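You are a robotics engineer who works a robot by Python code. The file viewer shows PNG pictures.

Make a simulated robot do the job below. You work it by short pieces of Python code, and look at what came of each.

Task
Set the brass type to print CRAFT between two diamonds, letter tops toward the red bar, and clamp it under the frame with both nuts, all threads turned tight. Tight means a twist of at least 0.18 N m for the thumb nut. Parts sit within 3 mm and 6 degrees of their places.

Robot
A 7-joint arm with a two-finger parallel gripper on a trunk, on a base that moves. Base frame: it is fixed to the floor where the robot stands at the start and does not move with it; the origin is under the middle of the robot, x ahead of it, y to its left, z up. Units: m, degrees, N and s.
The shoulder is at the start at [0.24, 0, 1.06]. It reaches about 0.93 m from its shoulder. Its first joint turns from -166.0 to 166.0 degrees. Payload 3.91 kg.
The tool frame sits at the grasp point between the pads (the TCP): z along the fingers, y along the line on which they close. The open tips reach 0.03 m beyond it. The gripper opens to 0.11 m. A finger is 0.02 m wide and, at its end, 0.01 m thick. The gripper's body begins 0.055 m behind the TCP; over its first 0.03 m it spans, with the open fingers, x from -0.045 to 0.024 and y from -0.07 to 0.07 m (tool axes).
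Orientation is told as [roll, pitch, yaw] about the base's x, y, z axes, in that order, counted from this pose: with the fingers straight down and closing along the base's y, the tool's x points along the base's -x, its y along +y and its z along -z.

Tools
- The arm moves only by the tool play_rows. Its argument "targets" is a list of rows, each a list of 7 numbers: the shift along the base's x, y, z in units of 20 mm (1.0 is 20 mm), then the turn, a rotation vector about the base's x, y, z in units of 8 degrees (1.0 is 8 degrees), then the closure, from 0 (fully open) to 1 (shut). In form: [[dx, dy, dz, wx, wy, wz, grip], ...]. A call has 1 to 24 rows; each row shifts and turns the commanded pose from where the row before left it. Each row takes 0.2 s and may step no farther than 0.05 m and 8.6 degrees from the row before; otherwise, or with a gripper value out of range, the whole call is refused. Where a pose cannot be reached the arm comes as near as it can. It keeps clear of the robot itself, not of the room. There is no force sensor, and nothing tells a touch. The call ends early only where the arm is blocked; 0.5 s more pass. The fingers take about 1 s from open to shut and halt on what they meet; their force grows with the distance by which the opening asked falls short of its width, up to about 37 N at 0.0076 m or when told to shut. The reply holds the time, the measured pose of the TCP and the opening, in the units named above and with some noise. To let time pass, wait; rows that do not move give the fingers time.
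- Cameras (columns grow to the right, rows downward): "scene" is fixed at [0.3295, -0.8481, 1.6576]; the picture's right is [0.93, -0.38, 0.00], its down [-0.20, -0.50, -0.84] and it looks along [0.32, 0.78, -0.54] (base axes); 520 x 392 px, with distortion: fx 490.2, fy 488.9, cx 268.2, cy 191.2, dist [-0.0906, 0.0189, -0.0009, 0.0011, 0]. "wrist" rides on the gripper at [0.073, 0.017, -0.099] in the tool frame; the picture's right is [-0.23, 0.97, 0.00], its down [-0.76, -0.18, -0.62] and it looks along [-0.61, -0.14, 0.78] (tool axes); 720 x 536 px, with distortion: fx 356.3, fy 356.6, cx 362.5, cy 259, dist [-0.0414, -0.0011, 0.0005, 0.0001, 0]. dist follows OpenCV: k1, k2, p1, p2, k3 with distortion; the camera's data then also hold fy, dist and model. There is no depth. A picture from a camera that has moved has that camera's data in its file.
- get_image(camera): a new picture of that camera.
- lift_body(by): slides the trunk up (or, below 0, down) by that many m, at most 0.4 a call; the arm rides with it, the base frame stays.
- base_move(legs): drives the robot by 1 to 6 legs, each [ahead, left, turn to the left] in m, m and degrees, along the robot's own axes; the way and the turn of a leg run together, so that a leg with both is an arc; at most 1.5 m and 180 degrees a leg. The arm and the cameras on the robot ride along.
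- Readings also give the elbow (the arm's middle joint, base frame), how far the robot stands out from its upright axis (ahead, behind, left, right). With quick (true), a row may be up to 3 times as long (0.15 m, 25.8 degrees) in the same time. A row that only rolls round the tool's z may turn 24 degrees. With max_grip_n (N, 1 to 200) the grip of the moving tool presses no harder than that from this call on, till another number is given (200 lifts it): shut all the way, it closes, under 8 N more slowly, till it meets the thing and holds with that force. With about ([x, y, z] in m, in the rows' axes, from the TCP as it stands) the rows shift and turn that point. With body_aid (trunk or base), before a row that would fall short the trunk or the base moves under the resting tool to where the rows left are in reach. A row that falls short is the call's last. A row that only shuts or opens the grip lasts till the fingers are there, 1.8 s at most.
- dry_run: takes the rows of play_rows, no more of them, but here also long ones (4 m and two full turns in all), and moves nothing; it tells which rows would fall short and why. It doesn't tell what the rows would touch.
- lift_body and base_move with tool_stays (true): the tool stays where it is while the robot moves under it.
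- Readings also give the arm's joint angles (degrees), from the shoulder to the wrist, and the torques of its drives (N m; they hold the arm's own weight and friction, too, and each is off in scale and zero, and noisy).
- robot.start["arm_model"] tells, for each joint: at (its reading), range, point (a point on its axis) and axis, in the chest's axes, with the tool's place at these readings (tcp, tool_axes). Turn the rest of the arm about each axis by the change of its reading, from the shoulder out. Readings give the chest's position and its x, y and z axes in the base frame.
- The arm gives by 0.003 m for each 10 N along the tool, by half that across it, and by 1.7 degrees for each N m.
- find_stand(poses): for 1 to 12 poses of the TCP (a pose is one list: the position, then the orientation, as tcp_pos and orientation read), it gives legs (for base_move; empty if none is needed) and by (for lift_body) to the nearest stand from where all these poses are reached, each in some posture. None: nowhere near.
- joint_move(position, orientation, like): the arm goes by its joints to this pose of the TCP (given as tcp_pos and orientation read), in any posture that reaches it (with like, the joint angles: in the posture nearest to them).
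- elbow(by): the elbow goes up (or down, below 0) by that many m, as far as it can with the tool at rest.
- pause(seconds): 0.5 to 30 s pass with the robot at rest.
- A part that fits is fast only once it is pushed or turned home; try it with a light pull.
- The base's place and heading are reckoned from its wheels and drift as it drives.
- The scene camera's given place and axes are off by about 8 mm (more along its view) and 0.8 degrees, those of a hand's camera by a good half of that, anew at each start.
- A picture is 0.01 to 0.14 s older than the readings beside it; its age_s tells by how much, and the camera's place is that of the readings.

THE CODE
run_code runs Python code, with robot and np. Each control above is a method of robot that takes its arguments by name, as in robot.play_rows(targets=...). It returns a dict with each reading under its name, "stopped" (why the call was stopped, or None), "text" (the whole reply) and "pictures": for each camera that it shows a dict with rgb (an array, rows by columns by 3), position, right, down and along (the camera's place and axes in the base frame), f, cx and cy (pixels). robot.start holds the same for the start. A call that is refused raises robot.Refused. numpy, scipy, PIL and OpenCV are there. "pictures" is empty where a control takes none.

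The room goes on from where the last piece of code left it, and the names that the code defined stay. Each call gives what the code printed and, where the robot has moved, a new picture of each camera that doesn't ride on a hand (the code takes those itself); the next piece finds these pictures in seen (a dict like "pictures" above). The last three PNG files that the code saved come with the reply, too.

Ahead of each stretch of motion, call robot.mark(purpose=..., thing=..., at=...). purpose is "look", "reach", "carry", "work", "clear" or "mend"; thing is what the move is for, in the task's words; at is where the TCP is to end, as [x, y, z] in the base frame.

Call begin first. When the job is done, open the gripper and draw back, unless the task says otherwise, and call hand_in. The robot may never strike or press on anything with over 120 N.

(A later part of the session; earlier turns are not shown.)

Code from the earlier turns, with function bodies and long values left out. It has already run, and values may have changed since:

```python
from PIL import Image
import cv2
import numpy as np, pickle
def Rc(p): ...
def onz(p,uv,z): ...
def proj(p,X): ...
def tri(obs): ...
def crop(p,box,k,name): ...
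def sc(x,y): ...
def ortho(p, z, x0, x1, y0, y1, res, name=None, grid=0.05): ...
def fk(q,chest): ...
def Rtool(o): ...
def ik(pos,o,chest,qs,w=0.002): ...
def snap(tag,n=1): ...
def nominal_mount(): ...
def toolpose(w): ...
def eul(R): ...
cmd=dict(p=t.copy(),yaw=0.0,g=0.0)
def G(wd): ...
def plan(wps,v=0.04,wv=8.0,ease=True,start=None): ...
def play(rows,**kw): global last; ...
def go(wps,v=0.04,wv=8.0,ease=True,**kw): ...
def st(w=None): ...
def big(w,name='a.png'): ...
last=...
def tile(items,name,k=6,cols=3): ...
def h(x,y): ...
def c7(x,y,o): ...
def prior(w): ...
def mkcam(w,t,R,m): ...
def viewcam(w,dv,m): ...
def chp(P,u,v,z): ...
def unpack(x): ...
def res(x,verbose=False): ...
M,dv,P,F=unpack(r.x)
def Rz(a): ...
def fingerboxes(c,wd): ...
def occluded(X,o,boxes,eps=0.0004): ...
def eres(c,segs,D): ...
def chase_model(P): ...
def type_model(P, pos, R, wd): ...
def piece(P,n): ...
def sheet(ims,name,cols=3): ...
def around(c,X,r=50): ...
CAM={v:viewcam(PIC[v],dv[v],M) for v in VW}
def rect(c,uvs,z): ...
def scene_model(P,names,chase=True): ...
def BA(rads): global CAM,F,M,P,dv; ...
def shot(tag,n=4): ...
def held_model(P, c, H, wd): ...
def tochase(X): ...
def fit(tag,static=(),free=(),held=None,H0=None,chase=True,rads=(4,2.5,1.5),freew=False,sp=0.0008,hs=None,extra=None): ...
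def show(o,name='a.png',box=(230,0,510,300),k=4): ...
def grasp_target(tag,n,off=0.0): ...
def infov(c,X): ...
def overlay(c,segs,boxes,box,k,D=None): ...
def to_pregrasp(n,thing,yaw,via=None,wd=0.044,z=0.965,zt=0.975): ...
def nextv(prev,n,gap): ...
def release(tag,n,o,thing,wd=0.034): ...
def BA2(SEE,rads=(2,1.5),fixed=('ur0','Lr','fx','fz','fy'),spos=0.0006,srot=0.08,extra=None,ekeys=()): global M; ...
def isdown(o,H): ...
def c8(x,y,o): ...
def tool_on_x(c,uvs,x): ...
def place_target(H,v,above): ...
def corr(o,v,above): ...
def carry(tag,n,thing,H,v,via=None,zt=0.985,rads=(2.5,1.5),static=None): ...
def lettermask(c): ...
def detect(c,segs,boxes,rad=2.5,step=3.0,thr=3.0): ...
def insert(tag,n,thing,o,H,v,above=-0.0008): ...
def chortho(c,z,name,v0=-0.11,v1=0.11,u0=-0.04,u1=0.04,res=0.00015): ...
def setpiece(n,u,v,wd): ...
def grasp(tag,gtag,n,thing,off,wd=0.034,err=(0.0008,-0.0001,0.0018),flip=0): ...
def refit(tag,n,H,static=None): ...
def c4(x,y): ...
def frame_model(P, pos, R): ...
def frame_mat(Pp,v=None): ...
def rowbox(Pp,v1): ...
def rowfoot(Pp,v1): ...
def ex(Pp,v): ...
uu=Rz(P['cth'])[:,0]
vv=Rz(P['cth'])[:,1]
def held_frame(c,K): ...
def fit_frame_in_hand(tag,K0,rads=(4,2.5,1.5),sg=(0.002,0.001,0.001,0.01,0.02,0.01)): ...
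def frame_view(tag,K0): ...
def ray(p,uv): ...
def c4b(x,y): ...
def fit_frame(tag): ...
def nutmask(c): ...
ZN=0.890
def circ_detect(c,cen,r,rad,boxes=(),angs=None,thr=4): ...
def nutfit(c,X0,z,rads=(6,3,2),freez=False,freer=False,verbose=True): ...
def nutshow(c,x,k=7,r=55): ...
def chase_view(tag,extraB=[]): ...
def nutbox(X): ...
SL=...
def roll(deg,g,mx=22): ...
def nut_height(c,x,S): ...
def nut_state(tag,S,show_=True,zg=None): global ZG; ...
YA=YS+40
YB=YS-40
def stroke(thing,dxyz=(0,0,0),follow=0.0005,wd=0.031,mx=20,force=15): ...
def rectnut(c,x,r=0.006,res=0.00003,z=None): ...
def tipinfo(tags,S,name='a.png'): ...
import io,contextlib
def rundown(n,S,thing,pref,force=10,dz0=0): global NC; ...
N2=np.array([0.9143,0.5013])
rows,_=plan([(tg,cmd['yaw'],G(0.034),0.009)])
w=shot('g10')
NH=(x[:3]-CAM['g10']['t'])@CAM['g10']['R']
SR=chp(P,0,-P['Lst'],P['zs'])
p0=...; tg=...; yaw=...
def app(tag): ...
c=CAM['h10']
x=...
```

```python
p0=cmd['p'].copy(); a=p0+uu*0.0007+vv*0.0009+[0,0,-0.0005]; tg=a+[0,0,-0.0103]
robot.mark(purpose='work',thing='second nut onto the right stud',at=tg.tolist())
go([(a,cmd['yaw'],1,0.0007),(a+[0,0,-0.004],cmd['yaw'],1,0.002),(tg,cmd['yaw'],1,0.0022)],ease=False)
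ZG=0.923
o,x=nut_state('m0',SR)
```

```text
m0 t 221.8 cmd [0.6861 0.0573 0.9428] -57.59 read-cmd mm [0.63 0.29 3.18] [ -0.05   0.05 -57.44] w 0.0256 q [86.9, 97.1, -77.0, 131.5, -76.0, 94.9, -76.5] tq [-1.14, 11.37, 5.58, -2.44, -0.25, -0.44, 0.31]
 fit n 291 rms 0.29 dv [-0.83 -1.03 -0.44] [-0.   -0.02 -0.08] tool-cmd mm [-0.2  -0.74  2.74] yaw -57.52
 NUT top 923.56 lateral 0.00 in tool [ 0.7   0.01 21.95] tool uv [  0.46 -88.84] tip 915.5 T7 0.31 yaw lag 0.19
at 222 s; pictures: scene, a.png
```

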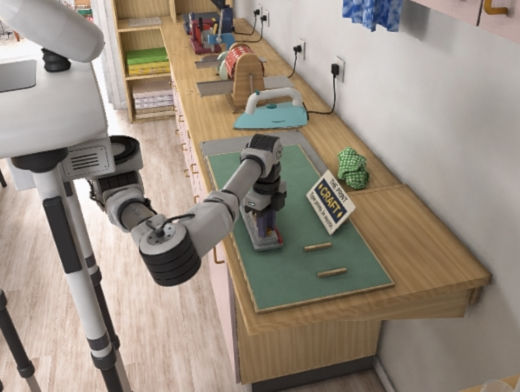

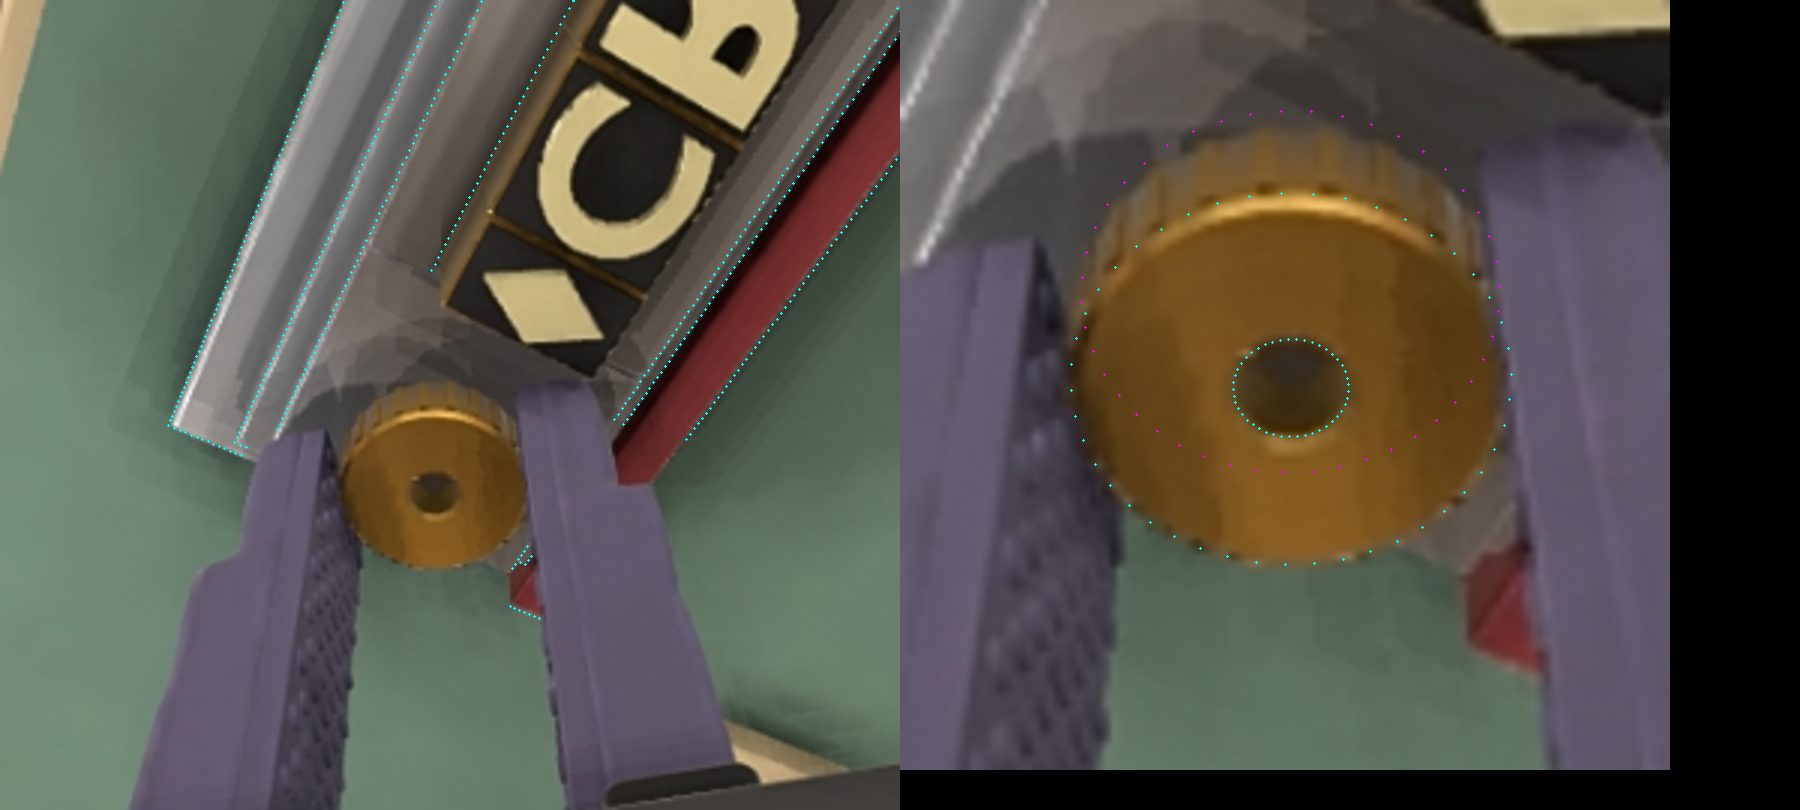

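```python
robot.mark(purpose='work',thing='second nut, screwing on',at=cmd['p'].tolist())
play([[0,0,-0.0005/0.02,0,0,-1.0,1.0]]+roll(YB-YA+8,1.0,15))
o,x=nut_state('m1',SR,show_=False)
NC=1
tags=rundown(5,SR,'second nut, screwing on','m',dz0=-0.0012)
tipinfo(['m1']+tags,SR)
```

```text
m1 t 223.9 cmd [0.6861 0.0573 0.9423] -137.59 read-cmd mm [-0.01 -0.3   2.57] [   0.      0.15 -137.71] w 0.025 q [88.8, 105.9, -80.8, 131.7, -72.1, 86.0, 1.3] tq [-0.7, 11.18, 6.65, -4.12, -0.1, -0.4, 0.18]
 fit n 291 rms 0.35 dv [-1.2  -0.86 -1.43] [0.01 0.06 0.01] tool-cmd mm [-1.2  -1.16  1.13] yaw -137.70
 NUT top 923.35 lateral 0.30 in tool [ 1.1  -0.33 20.05] tool uv [ -0.47 -89.39] tip 913.4 T7 0.18 yaw lag -0.11
m2 228.6 0.0255  NUT top 923.15 lateral 0.20 in tool [ 1.79 -0.34 17.83] tool uv [ -0.76 -89.92] tip 911.0 T7 0.19 yaw lag -0.31 [-0.66, 11.33, 7.22, -6.31, -0.63, -0.93, 0.19]
m3 232.9 0.0256  NUT top 922.77 lateral 0.26 in tool [ 1.65 -0.32 18.1 ] tool uv [ -0.77 -89.8 ] tip 910.9 T7 0.14 yaw lag -0.01 [-0.82, 10.94, 6.79, -3.26, -0.15, -0.42, 0.14]
m4 237.2 0.0252  NUT top 922.45 lateral 0.09 in tool [ 1.6  -0.23 19.23] tool uv [ -0.83 -89.74] tip 911.7 T7 0.21 yaw lag -0.01 [-0.52, 12.01, 7.42, -4.7, -0.23, -0.49, 0.21]
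m5 241.7 0.0258  NUT top 922.28 lateral 0.09 in tool [ 1.41 -0.24 19.62] tool uv [ -0.65 -89.59] tip 911.9 T7 0.24 yaw lag -0.11 [-0.13, 11.82, 6.43, -3.4, -0.17, -0.49, 0.24]
m6 245.8 0.0257  NUT top 922.02 lateral 0.26 in tool [ 1.4  -0.3  19.44] tool uv [ -0.63 -89.61] tip 911.5 T7 0.25 yaw lag -0.11 [-0.59, 10.98, 6.79, -3.57, -0.14, -0.43, 0.25]
m1 hole top 2.19 bottom 9.18 tip far edge 5.58  -> rel -0.10 rel top 3.39
m2 hole top 2.16 bottom 10.23 tip far edge 5.73  -> rel -0.46 rel top 3.57
m3 hole top 2.28 bottom 9.24 tip far edge 6.24  -> rel 0.48 rel top 3.96
m4 hole top 2.46 bottom 9.27 tip far edge 6.45  -> rel 0.58 rel top 3.99
m5 hole top 2.25 bottom 9.36 tip far edge 6.51  -> rel 0.70 rel top 4.26
m6 hole top 2.31 bottom 9.30 tip far edge 6.90  -> rel 1.09 rel top 4.59
at 246 s; pictures: scene, a.png
```

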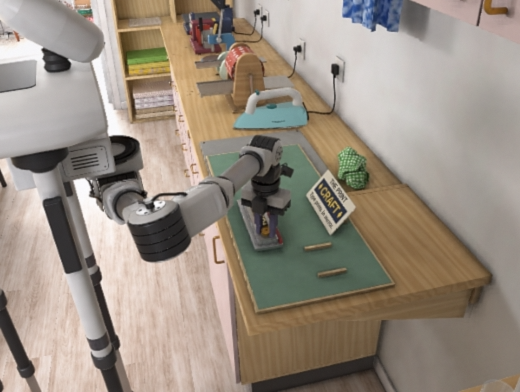

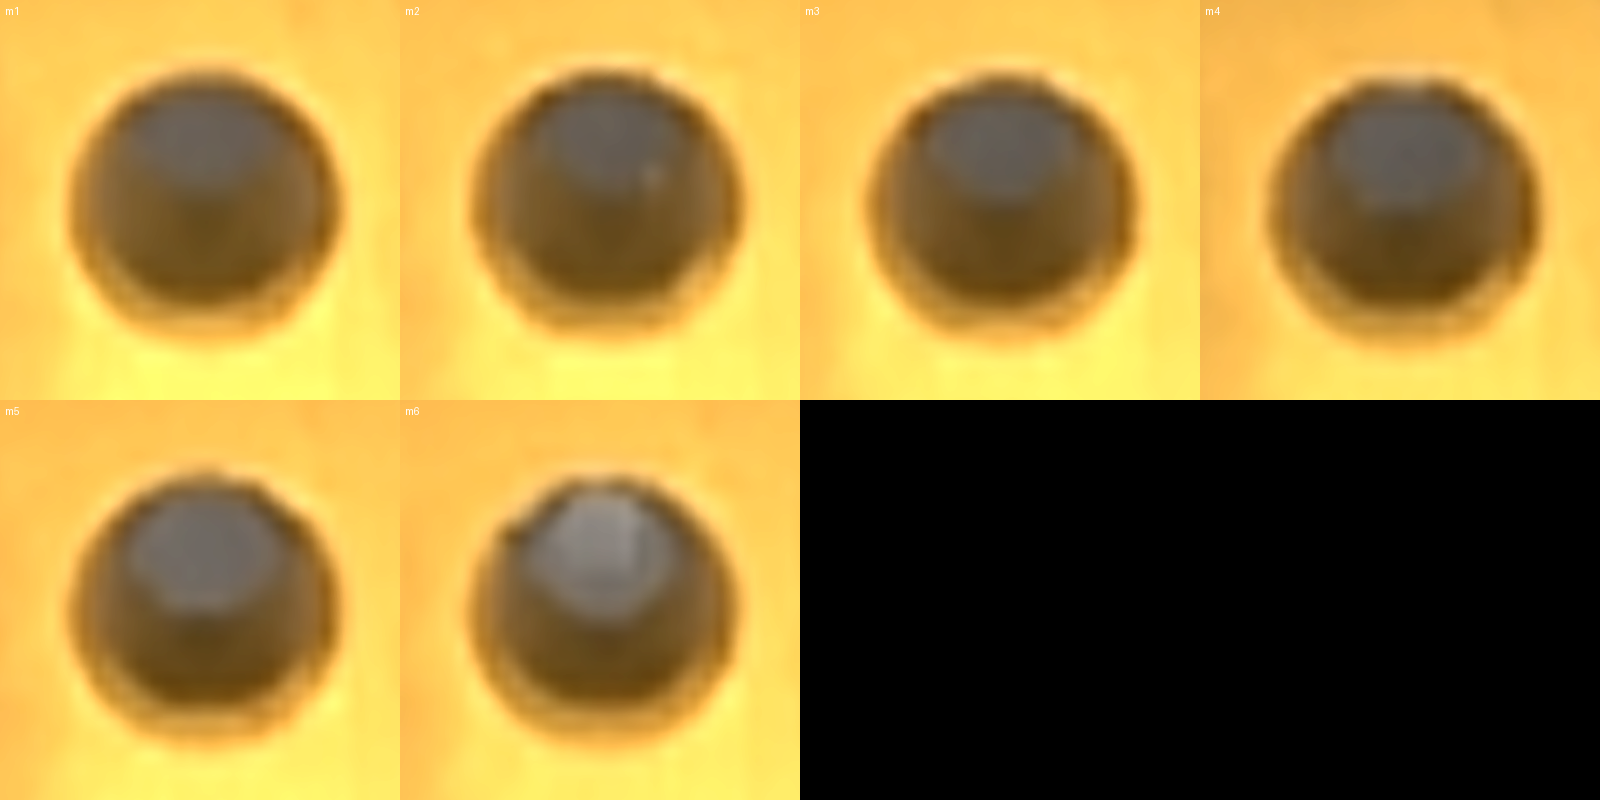

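```python
def rundown(n,S,thing,pref,force=10,d0=(0,0,0),follow=0.0005):
    global NC
    tags=[]
    for i in range(n):
        if not stroke(thing,dxyz=d0 if i==0 else (0,0,0),force=force,follow=follow): break
        NC+=1; t='%s%d'%(pref,NC); tags.append(t)
        buf=io.StringIO()
        with contextlib.redirect_stdout(buf): o,x=nut_state(t,S,show_=False)
        print(t,last['time'],last['gripper_width'],buf.getvalue().splitlines()[-1],last['joint torques'])
        if last['joint torques'][6]-0.19>0.17: break
    return tags
tags=rundown(11,SR,'second nut, screwing on','m',d0=uu*0.0004+vv*0.0005+[0,0,0.0003])
tipinfo(tags[-8:],SR)
```

```text
m7 250.0 0.025  NUT top 922.08 lateral 0.32 in tool [ 1.42 -0.33 19.66] tool uv [ -0.65 -89.66] tip 911.7 T7 0.19 yaw lag -0.01 [-0.67, 11.8, 6.7, -5.92, -0.53, -0.72, 0.19]
m8 254.3 0.0254  NUT top 921.87 lateral 0.30 in tool [ 1.33 -0.33 19.15] tool uv [ -0.45 -89.6 ] tip 911.0 T7 0.14 yaw lag 0.09 [-0.52, 11.65, 6.78, -5.67, -0.6, -0.93, 0.14]
m9 258.6 0.0253  NUT top 921.75 lateral 0.33 in tool [ 0.85 -0.36 19.52] tool uv [ -0.19 -89.26] tip 911.3 T7 0.24 yaw lag 0.09 [-0.45, 12.18, 7.17, -6.38, -0.55, -0.72, 0.24]
m10 262.9 0.025  NUT top 921.20 lateral 0.24 in tool [ 1.91 -0.33 19.65] tool uv [ -0.87 -89.97] tip 910.9 T7 0.22 yaw lag -0.01 [-1.05, 11.45, 8.38, -4.94, -0.32, -1.61, 0.22]
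m11 267.2 0.0257  NUT top 921.29 lateral 0.03 in tool [ 1.67 -0.37 19.88] tool uv [ -0.66 -89.8 ] tip 911.2 T7 0.22 yaw lag -0.11 [-0.96, 11.94, 8.19, -5.62, -0.39, -1.29, 0.22]
m12 271.5 0.0257  NUT top 921.19 lateral 0.14 in tool [ 0.95 -0.45 19.86] tool uv [ -0.19 -89.44] tip 911.0 T7 0.16 yaw lag -0.21 [0.05, 11.8, 7.22, -4.56, -0.13, -0.16, 0.16]
m13 275.8 0.0254  NUT top 920.94 lateral 0.09 in tool [ 1.66 -0.4  20.62] tool uv [ -0.58 -89.82] tip 911.6 T7 0.23 yaw lag -0.21 [-0.89, 11.36, 8.38, -6.14, -0.33, -1.63, 0.23]
m14 280.3 0.0257  NUT top 920.66 lateral 0.04 in tool [ 0.95 -0.32 21.34] tool uv [ -0.33 -89.31] tip 912.0 T7 0.15 yaw lag -0.01 [-0.64, 11.78, 6.98, -5.76, -0.33, -0.81, 0.15]
m15 284.6 0.0257  NUT top 920.69 lateral 0.46 in tool [ 1.09 -0.38 20.47] tool uv [ -0.35 -89.49] tip 911.2 T7 0.15 yaw lag -0.01 [-0.45, 12.39, 8.09, -6.09, -0.52, -0.69, 0.15]
m16 288.9 0.0254  NUT top 920.27 lateral 0.49 in tool [ 1.3  -0.34 21.17] tool uv [ -0.58 -89.58] tip 911.4 T7 0.24 yaw lag -0.01 [0.18, 11.57, 6.67, -3.92, -0.04, -0.47, 0.24]
m17 293.2 0.0257  NUT top 919.49 lateral 0.11 in tool [ 1.2  -0.33 21.93] tool uv [ -0.37 -89.41] tip 911.4 T7 0.14 yaw lag -0.01 [-1.32, 12.09, 7.84, -5.59, -0.28, -1.41, 0.14]
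m10 hole top 2.25 bottom 9.12 tip far edge 7.47  -> rel 1.78 rel top 5.22
m11 hole top 2.16 bottom 8.85 tip far edge 7.41  -> rel 1.91 rel top 5.25
m12 hole top 2.16 bottom 8.79 tip far edge 7.20  -> rel 1.72 rel top 5.04
m13 hole top 2.07 bottom 8.67 tip far edge 7.35  -> rel 1.98 rel top 5.28
m14 hole top 2.16 bottom 8.58 tip far edge 7.53  -> rel 2.16 rel top 5.37
m15 hole top 2.28 bottom 8.67 tip far edge 7.71  -> rel 2.23 rel top 5.43
m16 hole top 2.07 bottom 8.55 tip far edge 7.74  -> rel 2.43 rel top 5.67
m17 hole top 2.16 bottom 8.73 tip far edge 7.95  -> rel 2.50 rel top 5.79
at 293 s; pictures: scene, a.png
```

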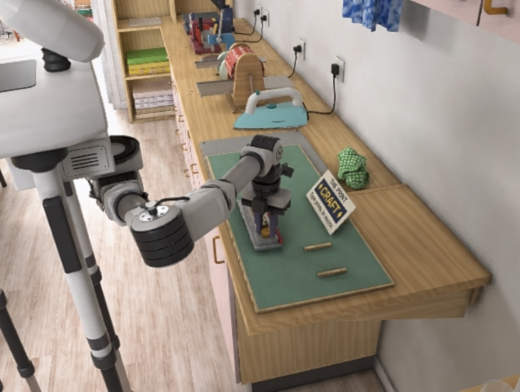

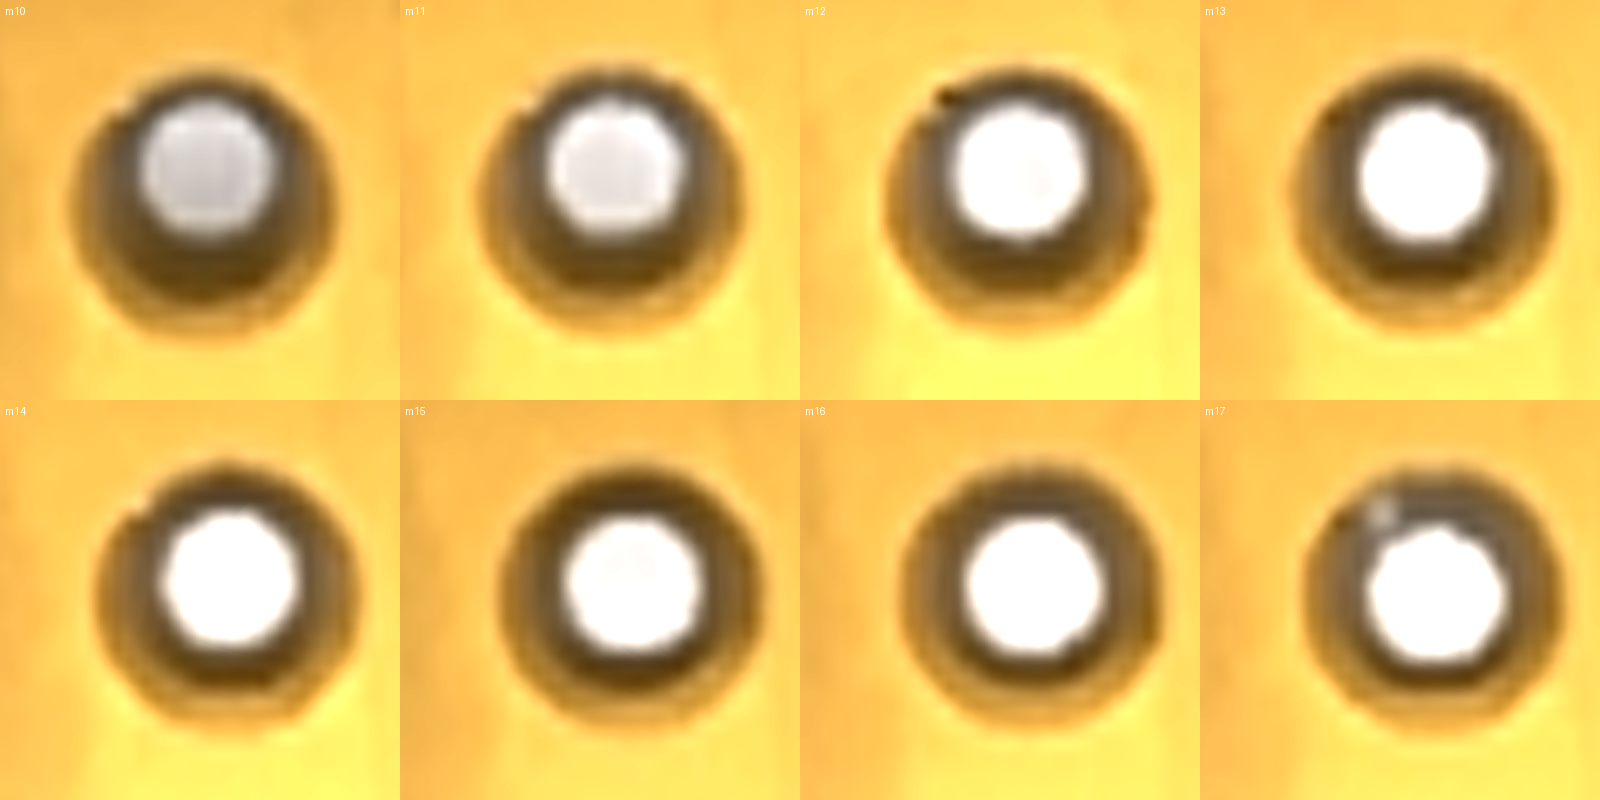

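```python
def regrip(thing,force,dxyz=(0,0,0),wd=0.031):
    robot.mark(purpose='work',thing=thing,at=(cmd['p']+np.array(dxyz)).tolist())
    rows=[[0,0,0,0,0,0,G(wd)]]; back=YA-cmd['yaw']
    if np.abs(dxyz).max()>1e-5: rows+=[[*(np.array(dxyz)/0.02),0,0,1.0,G(wd)]]; back-=8
    rows+=roll(back,G(wd),23)+[[0,0,0,0,0,0,1.0]]
    play([[float(v) for v in r] for r in rows],max_grip_n=force); print('gripped',last['gripper_width'],last['joint torques'],last['orientation'])
def steps(n,deg,lim=0.32):
    for i in range(n):
        play(roll(-deg,1.0,20))
        w=snap('tmp',1); lag=(eul(toolpose(w)[1])[2]-cmd['yaw']+180)%360-180
        print('yaw %.1f'%cmd['yaw'],'T7',last['joint torques'][6],'lag %.2f'%lag,'w',last['gripper_width'],last['joint torques'],last['time'])
        if last['joint torques'][6]-0.19>lim: return True
    return False
regrip('second nut, tightening',18,dxyz=[0,0,0.0003])
done=steps(4,20)
o,x=nut_state('m18',SR)
```

```text
gripped 0.0253 [-0.1, 12.05, 7.61, -3.74, -0.08, -0.49, 0.12] [0.1, 0.1, -57.2]
yaw -77.6 T7 0.2 lag 0.24 w 0.0253 [-0.08, 11.62, 7.55, -3.65, -0.06, -0.67, 0.2] 296.5
yaw -97.6 T7 0.24 lag 0.31 w 0.0253 [0.09, 12.06, 7.5, -3.67, -0.18, -0.65, 0.24] 297.2
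yaw -117.6 T7 0.17 lag 0.24 w 0.0253 [-0.71, 12.3, 7.27, -5.38, -0.54, -0.83, 0.17] 297.9
yaw -137.6 T7 0.21 lag 0.21 w 0.0253 [0.3, 12.21, 8.05, -4.81, -0.31, -0.49, 0.21] 298.5
m18 t 298.5 cmd [0.6865 0.0578 0.9417] -137.59 read-cmd mm [-1.09 -0.78  1.8 ] [  -0.01    0.24 -137.35] w 0.0253 q [88.6, 103.6, -80.2, 131.9, -73.4, 87.8, 1.5] tq [0.3, 12.21, 8.05, -4.81, -0.31, -0.49, 0.21]
 fit n 297 rms 0.34 dv [-0.75 -0.86 -1.44] [0.01 0.05 0.01] tool-cmd mm [-1.84 -1.64  0.35] yaw -137.34
 NUT top 919.49 lateral 0.28 in tool [ 1.22 -0.23 22.53] tool uv [ -0.64 -89.45] tip 912.0 T7 0.21 yaw lag 0.29
at 299 s; pictures: scene, a.png
```

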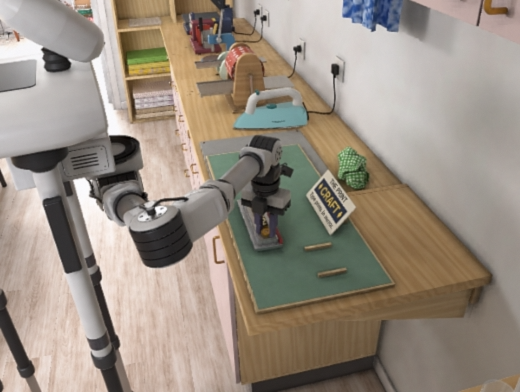

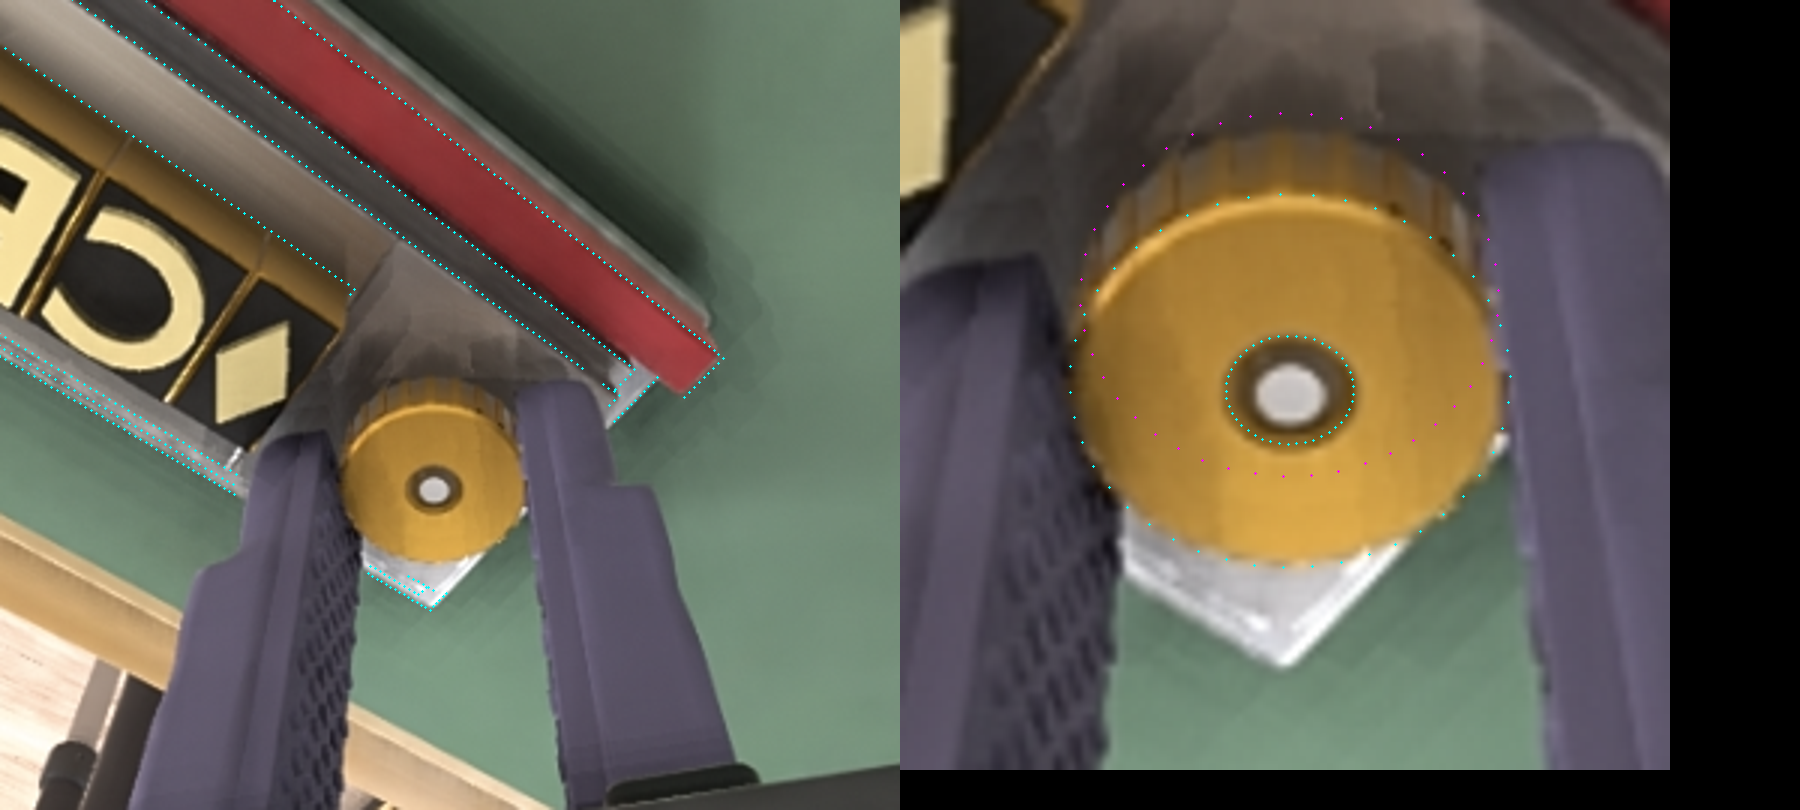

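```python
SN=[]
def knurl(c):
    X=c['t']+c['R']@np.array([0.0005,0,0.023]); x=nutfit(c,X,X[2],rads=(6,4,2),verbose=False)
    a=np.radians(np.arange(-70,70,0.12)); zs=np.arange(-0.0005,0.0095,0.00008)
    xa=c['R'][:,0]; ya=c['R'][:,1]; A,Z=np.meshgrid(a+np.radians(12),zs)
    Xs=x[:3]+0.013*(np.cos(A).reshape(-1,1)*xa+np.sin(A).reshape(-1,1)*ya)-Z.reshape(-1,1)*[0,0,1]
    uv=proj(c,Xs).astype(np.float32)
    return Image.fromarray(np.clip(cv2.remap(c['rgb'],uv[:,0].reshape(A.shape),uv[:,1].reshape(A.shape),cv2.INTER_CUBIC)*1.6,0,255).astype(np.uint8))
def rec():
    w=snap('tmp',3); w['pr']=prior(w); c=viewcam(w,np.zeros(6),M); SN.append(c); return w
def steps(n,deg,lim=0.32):
    for i in range(n):
        play(roll(-deg,1.0,20))
        w=rec(); lag=(eul(toolpose(w)[1])[2]-cmd['yaw']+180)%360-180
        print('yaw %.1f'%cmd['yaw'],'T7',last['joint torques'][6],'lag %.2f'%lag,'w',last['gripper_width'],last['joint torques'],last['time'])
        if last['joint torques'][6]-0.19>lim: return True
    return False
regrip('second nut, tightening',18); rec()
done=steps(4,20)
sheet([knurl(c) for c in SN],'b.png',1)
o,x=nut_state('m19',SR)
```

```text
gripped 0.0252 [-0.07, 11.58, 7.68, -3.34, 0.05, -0.32, 0.14] [-0.1, -0.2, -57.7]
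yaw -77.6 T7 0.35 lag 0.49 w 0.0252 [-1.02, 12.28, 6.95, -5.12, -0.34, -0.91, 0.35] 302.0
yaw -97.6 T7 0.36 lag 0.40 w 0.0256 [-0.3, 11.93, 7.6, -5.04, -0.4, -1.23, 0.36] 302.7
yaw -117.6 T7 0.47 lag 0.15 w 0.0249 [-0.48, 12.43, 7.64, -5.38, -0.46, -0.8, 0.47] 303.5
yaw -137.6 T7 0.31 lag 0.09 w 0.0255 [-0.54, 12.15, 7.76, -5.74, -0.68, -0.7, 0.31] 304.1
m19 t 304.1 cmd [0.6865 0.0578 0.9417] -137.59 read-cmd mm [-0.2  -0.11  2.01] [  -0.02   -0.09 -137.48] w 0.0255 q [88.1, 103.6, -80.0, 131.5, -73.2, 88.4, 1.8] tq [-0.54, 12.15, 7.76, -5.74, -0.68, -0.7, 0.31]
 fit n 296 rms 0.41 dv [-0.98 -1.   -2.7 ] [0.02 0.07 0.06] tool-cmd mm [-1.18 -1.11 -0.68] yaw -137.41
 NUT top 919.44 lateral 0.24 in tool [ 0.5  -0.27 21.53] tool uv [ -0.06 -88.84] tip 911.0 T7 0.31 yaw lag 0.09
at 304 s; pictures: scene, b.png, a.png
```

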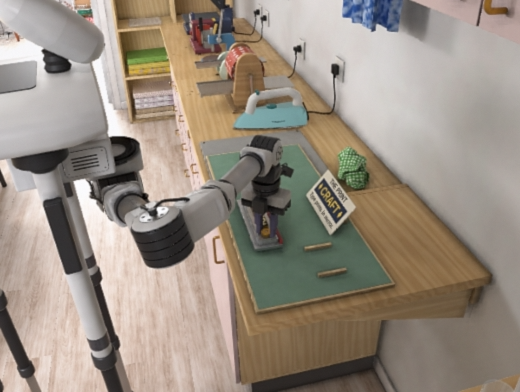

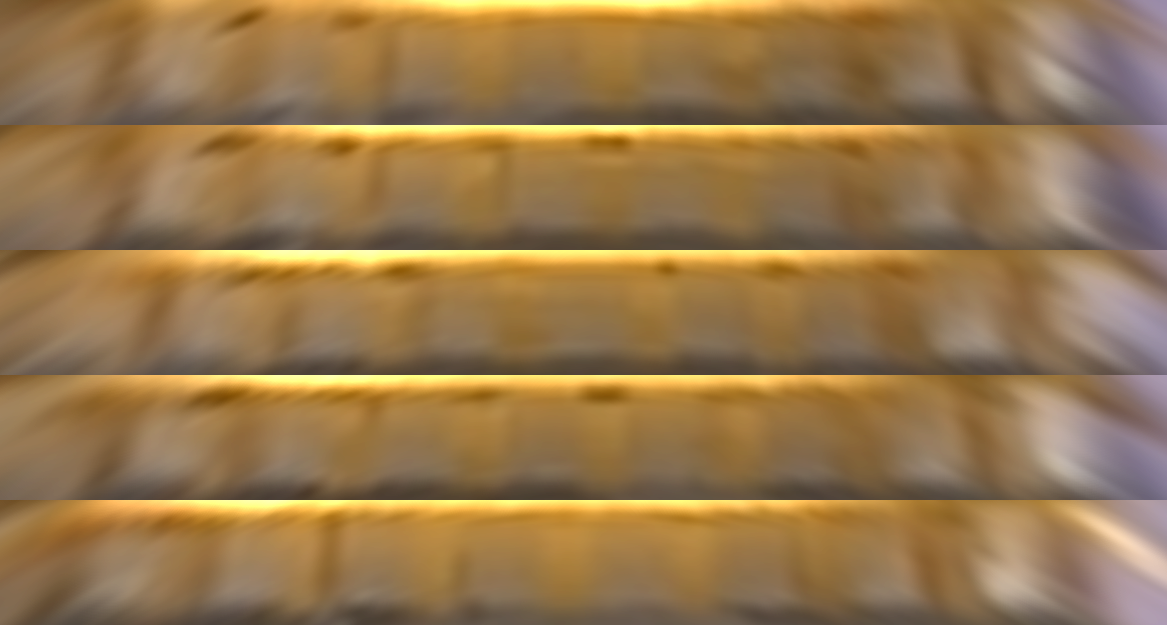

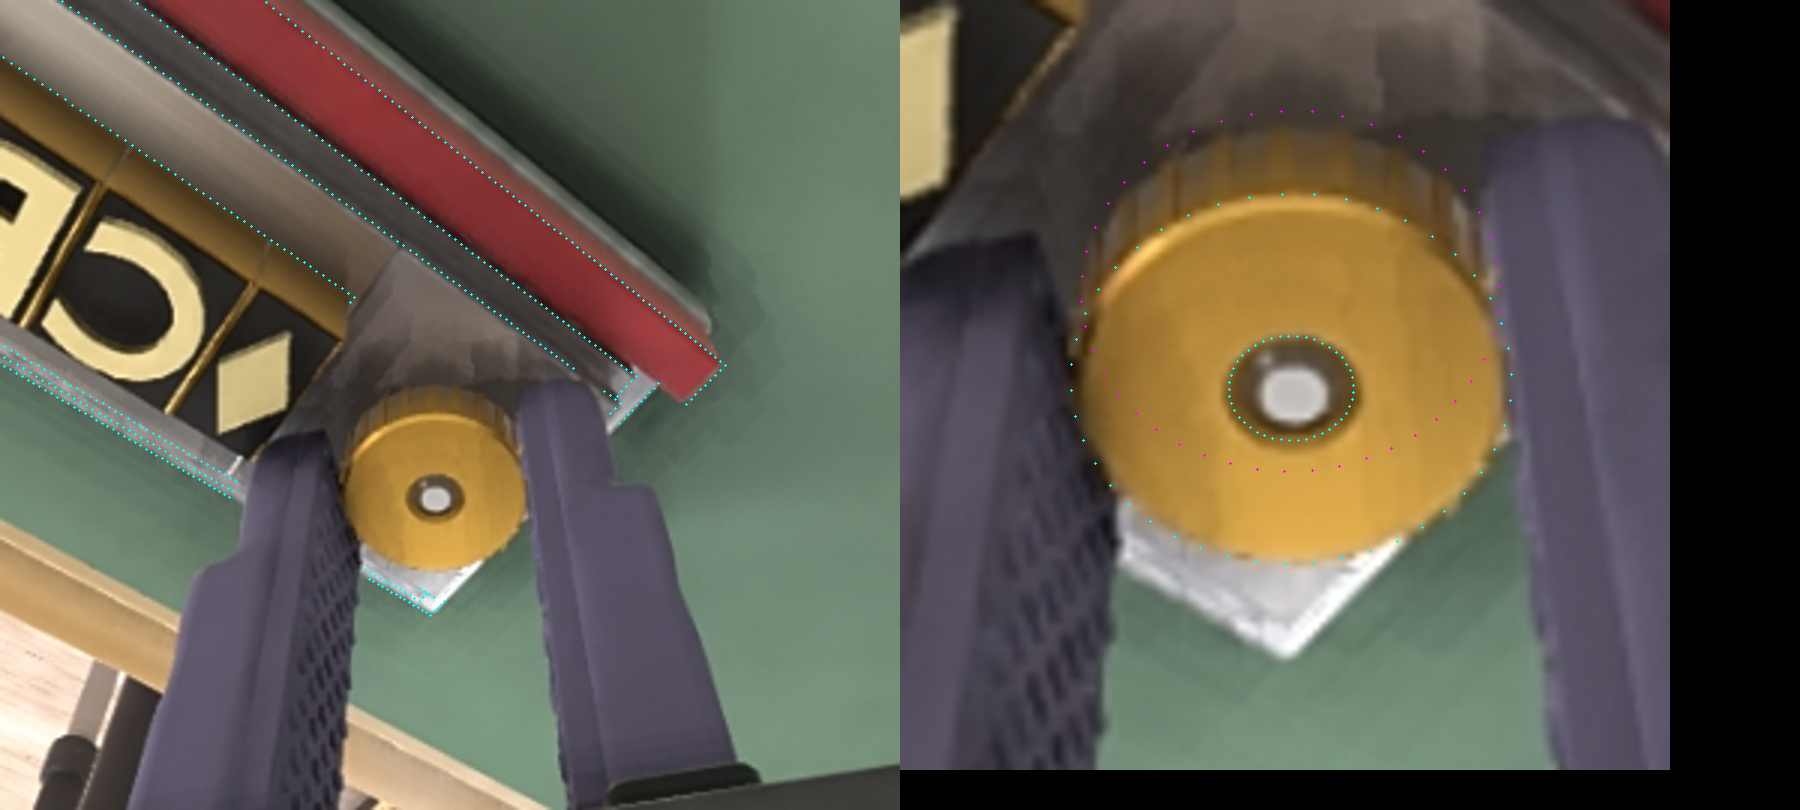

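```python
SN=[]
regrip('second nut, tightening',32); rec()
done=steps(4,10,lim=0.33)
sheet([knurl(c) for c in SN],'b.png',1)
```

```text
gripped 0.0247 [-0.26, 11.52, 7.55, -3.06, -0.2, -0.35, 0.1] [0.2, -0.1, -57.6]
yaw -67.6 T7 0.57 lag 0.78 w 0.0248 [-0.08, 12.01, 7.02, -4.41, -0.05, -0.42, 0.57] 307.5
at 308 s; pictures: scene, b.png
```

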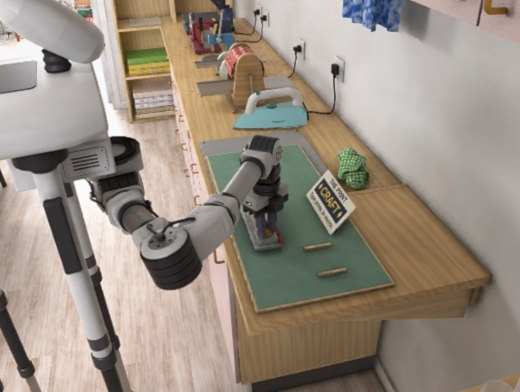

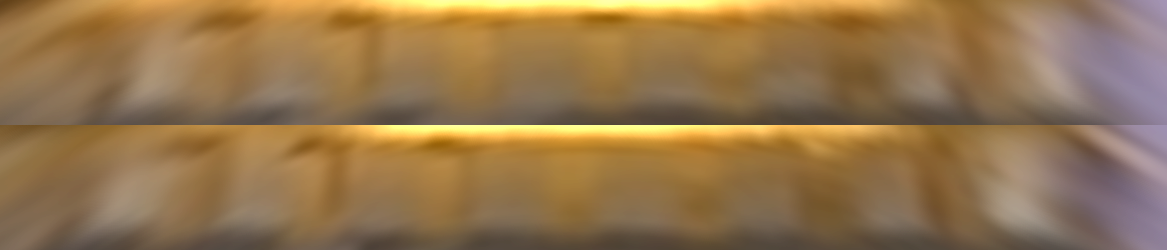

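```python
robot.mark(purpose='clear',thing='second nut',at=(cmd['p']+[0,0,0.022]).tolist())
play([[0,0,0,0,0,0,G(0.033)]])
p0=cmd['p'].copy(); tg=np.array([0.7090,0.2328,0.9425])
robot.mark(purpose='reach',thing='first nut',at=tg.tolist())
go([(p0+[0,0,0.018],cmd['yaw'],cmd['g'],0.018),(p0+vv*0.015+[0,0,0.028],cmd['yaw']+1,G(0.034),0.02),(tg-vv*0.012+[0,0,0.028],YA,G(0.034),0.04),(tg+[0,0,0.018],YA,G(0.034),0.012)])
ZG=0.9185
o,x=nut_state('k0',SL); big(o['c'],'b.png')
```

```text
k0 t 310.3 cmd [0.709  0.2328 0.9605] -57.59 read-cmd mm [1.67 0.12 2.4 ] [  0.03  -0.11 -57.34] w 0.0325 q [58.2, 103.4, -77.0, 129.3, -71.6, 91.4, -49.8] tq [-0.38, 11.04, 6.85, -4.21, -0.12, -0.39, 0.15]
 fit n 301 rms 0.29 dv [ 0.14 -0.   -1.07] [-0.01 -0.01 -0.06] tool-cmd mm [1.81 0.12 1.34] yaw -57.40
 NUT top 919.12 lateral 0.11 in tool [ 0.59 -2.08 42.71] tool uv [ 1.89 89.25] tip 931.8 T7 0.15 yaw lag 0.19
at 310 s; pictures: scene, a.png, b.png
```

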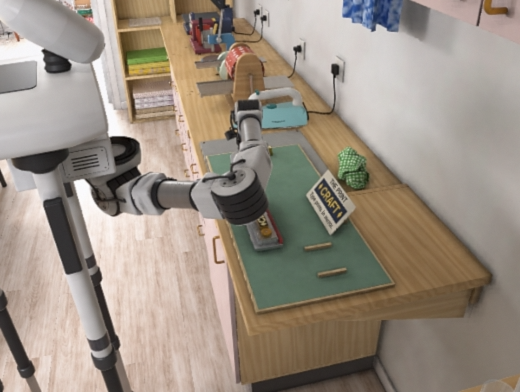

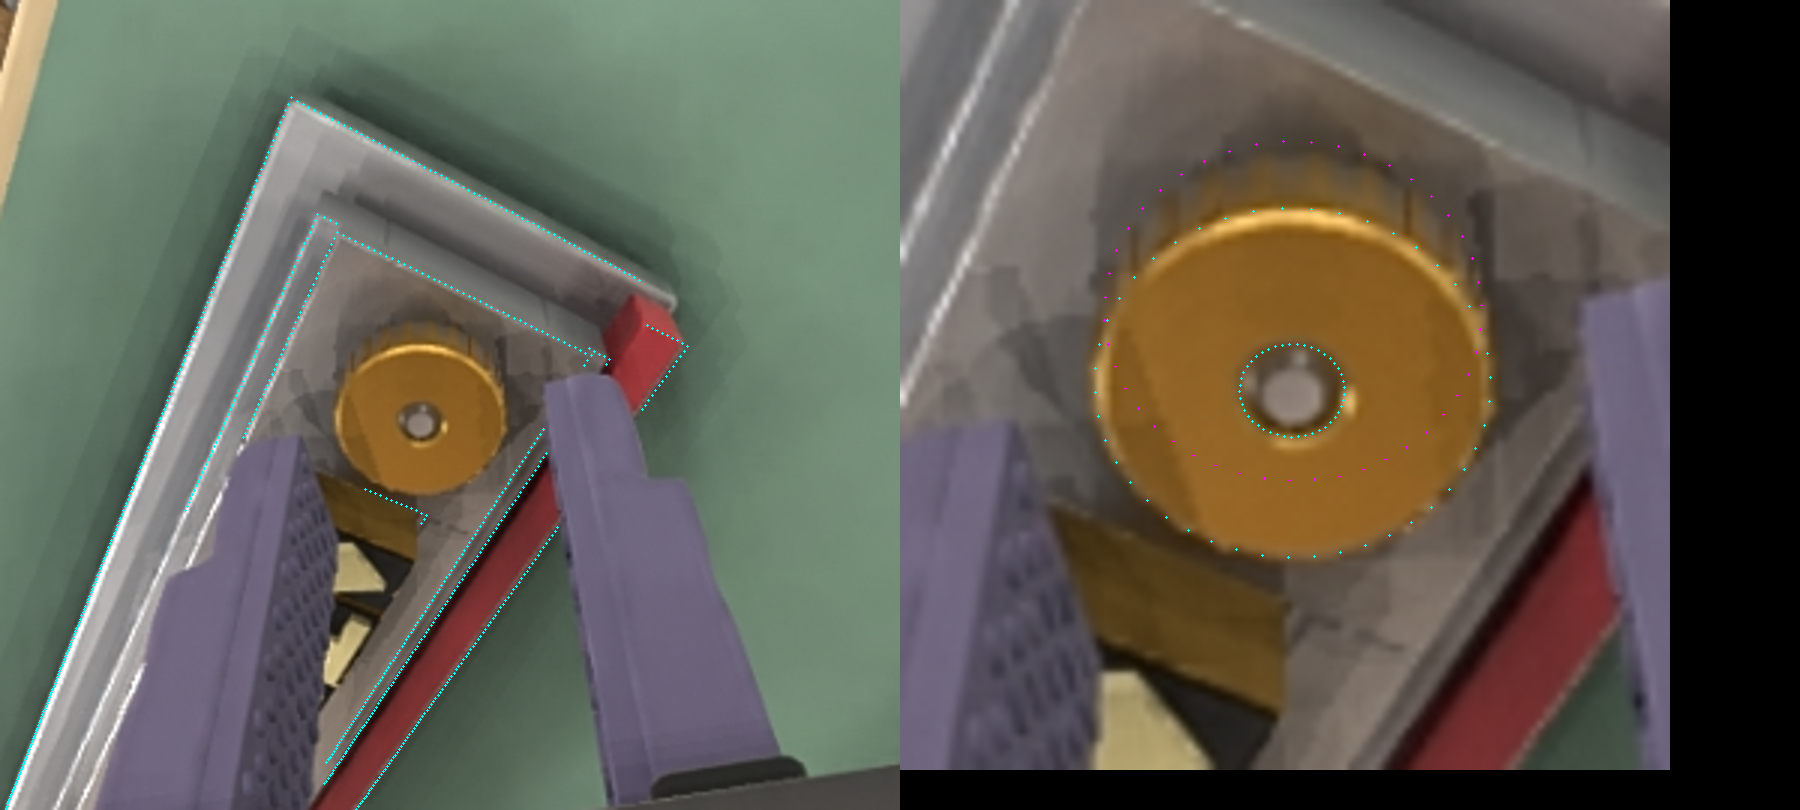

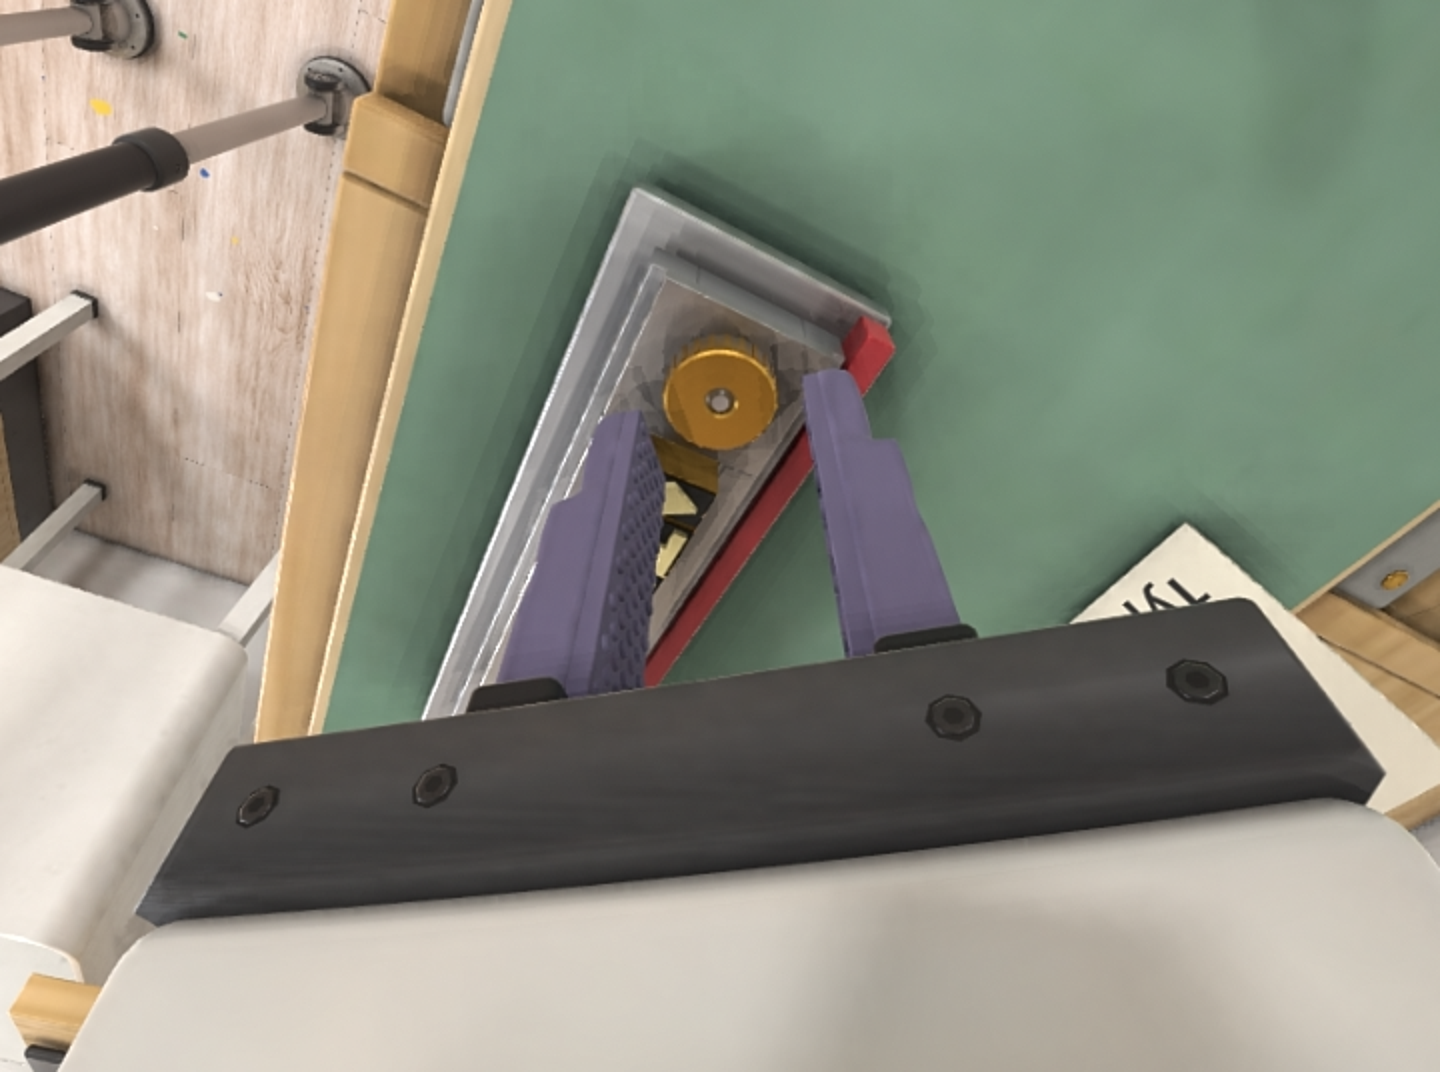

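```python
d=-uu*0.0013-vv*0.0005; tg=cmd['p']+d+[0,0,-0.019]
robot.mark(purpose='reach',thing='first nut',at=tg.tolist())
rows,_=plan([(cmd['p']+d+[0,0,-0.005],YA-2,G(0.034),0.005),(tg,YA-3,G(0.034),0.007)])
play(rows+[[0,0,0,0,0,0,1.0]],max_grip_n=32)
o,x=nut_state('k1',SL); print(last['gripper_width'])
SN=[]; rec()
robot.mark(purpose='work',thing='first nut, tightening',at=cmd['p'].tolist())
done=steps(6,12,lim=0.33)
sheet([knurl(c) for c in SN],'b.png',1)
```

```text
k1 t 312.5 cmd [0.7076 0.2325 0.9415] -60.59 read-cmd mm [ 1.29 -0.71  2.21] [  0.27   0.12 -60.6 ] w 0.0248 q [58.7, 102.4, -79.6, 130.8, -73.9, 89.4, -46.2] tq [-0.38, 12.27, 6.71, -2.02, 0.36, 0.5, 0.23]
 fit n 247 rms 0.37 dv [-0.25  0.46 -1.28] [-0.03 -0.02 -0.07] tool-cmd mm [ 1.05 -0.25  0.93] yaw -60.67
 NUT top 919.10 lateral 0.08 in tool [-0.09 -0.   23.33] tool uv [-0.12 88.28] tip 912.4 T7 0.23 yaw lag -0.01
0.0248
yaw -72.6 T7 0.48 lag 0.69 w 0.0248 [-0.3, 11.75, 6.18, -3.44, 0.7, 0.84, 0.48] 313.2
yaw -84.6 T7 0.55 lag 1.10 w 0.0252 [0.33, 11.79, 6.59, -2.93, 0.73, 0.76, 0.55] 313.7
at 314 s; pictures: scene, a.png, b.png
```

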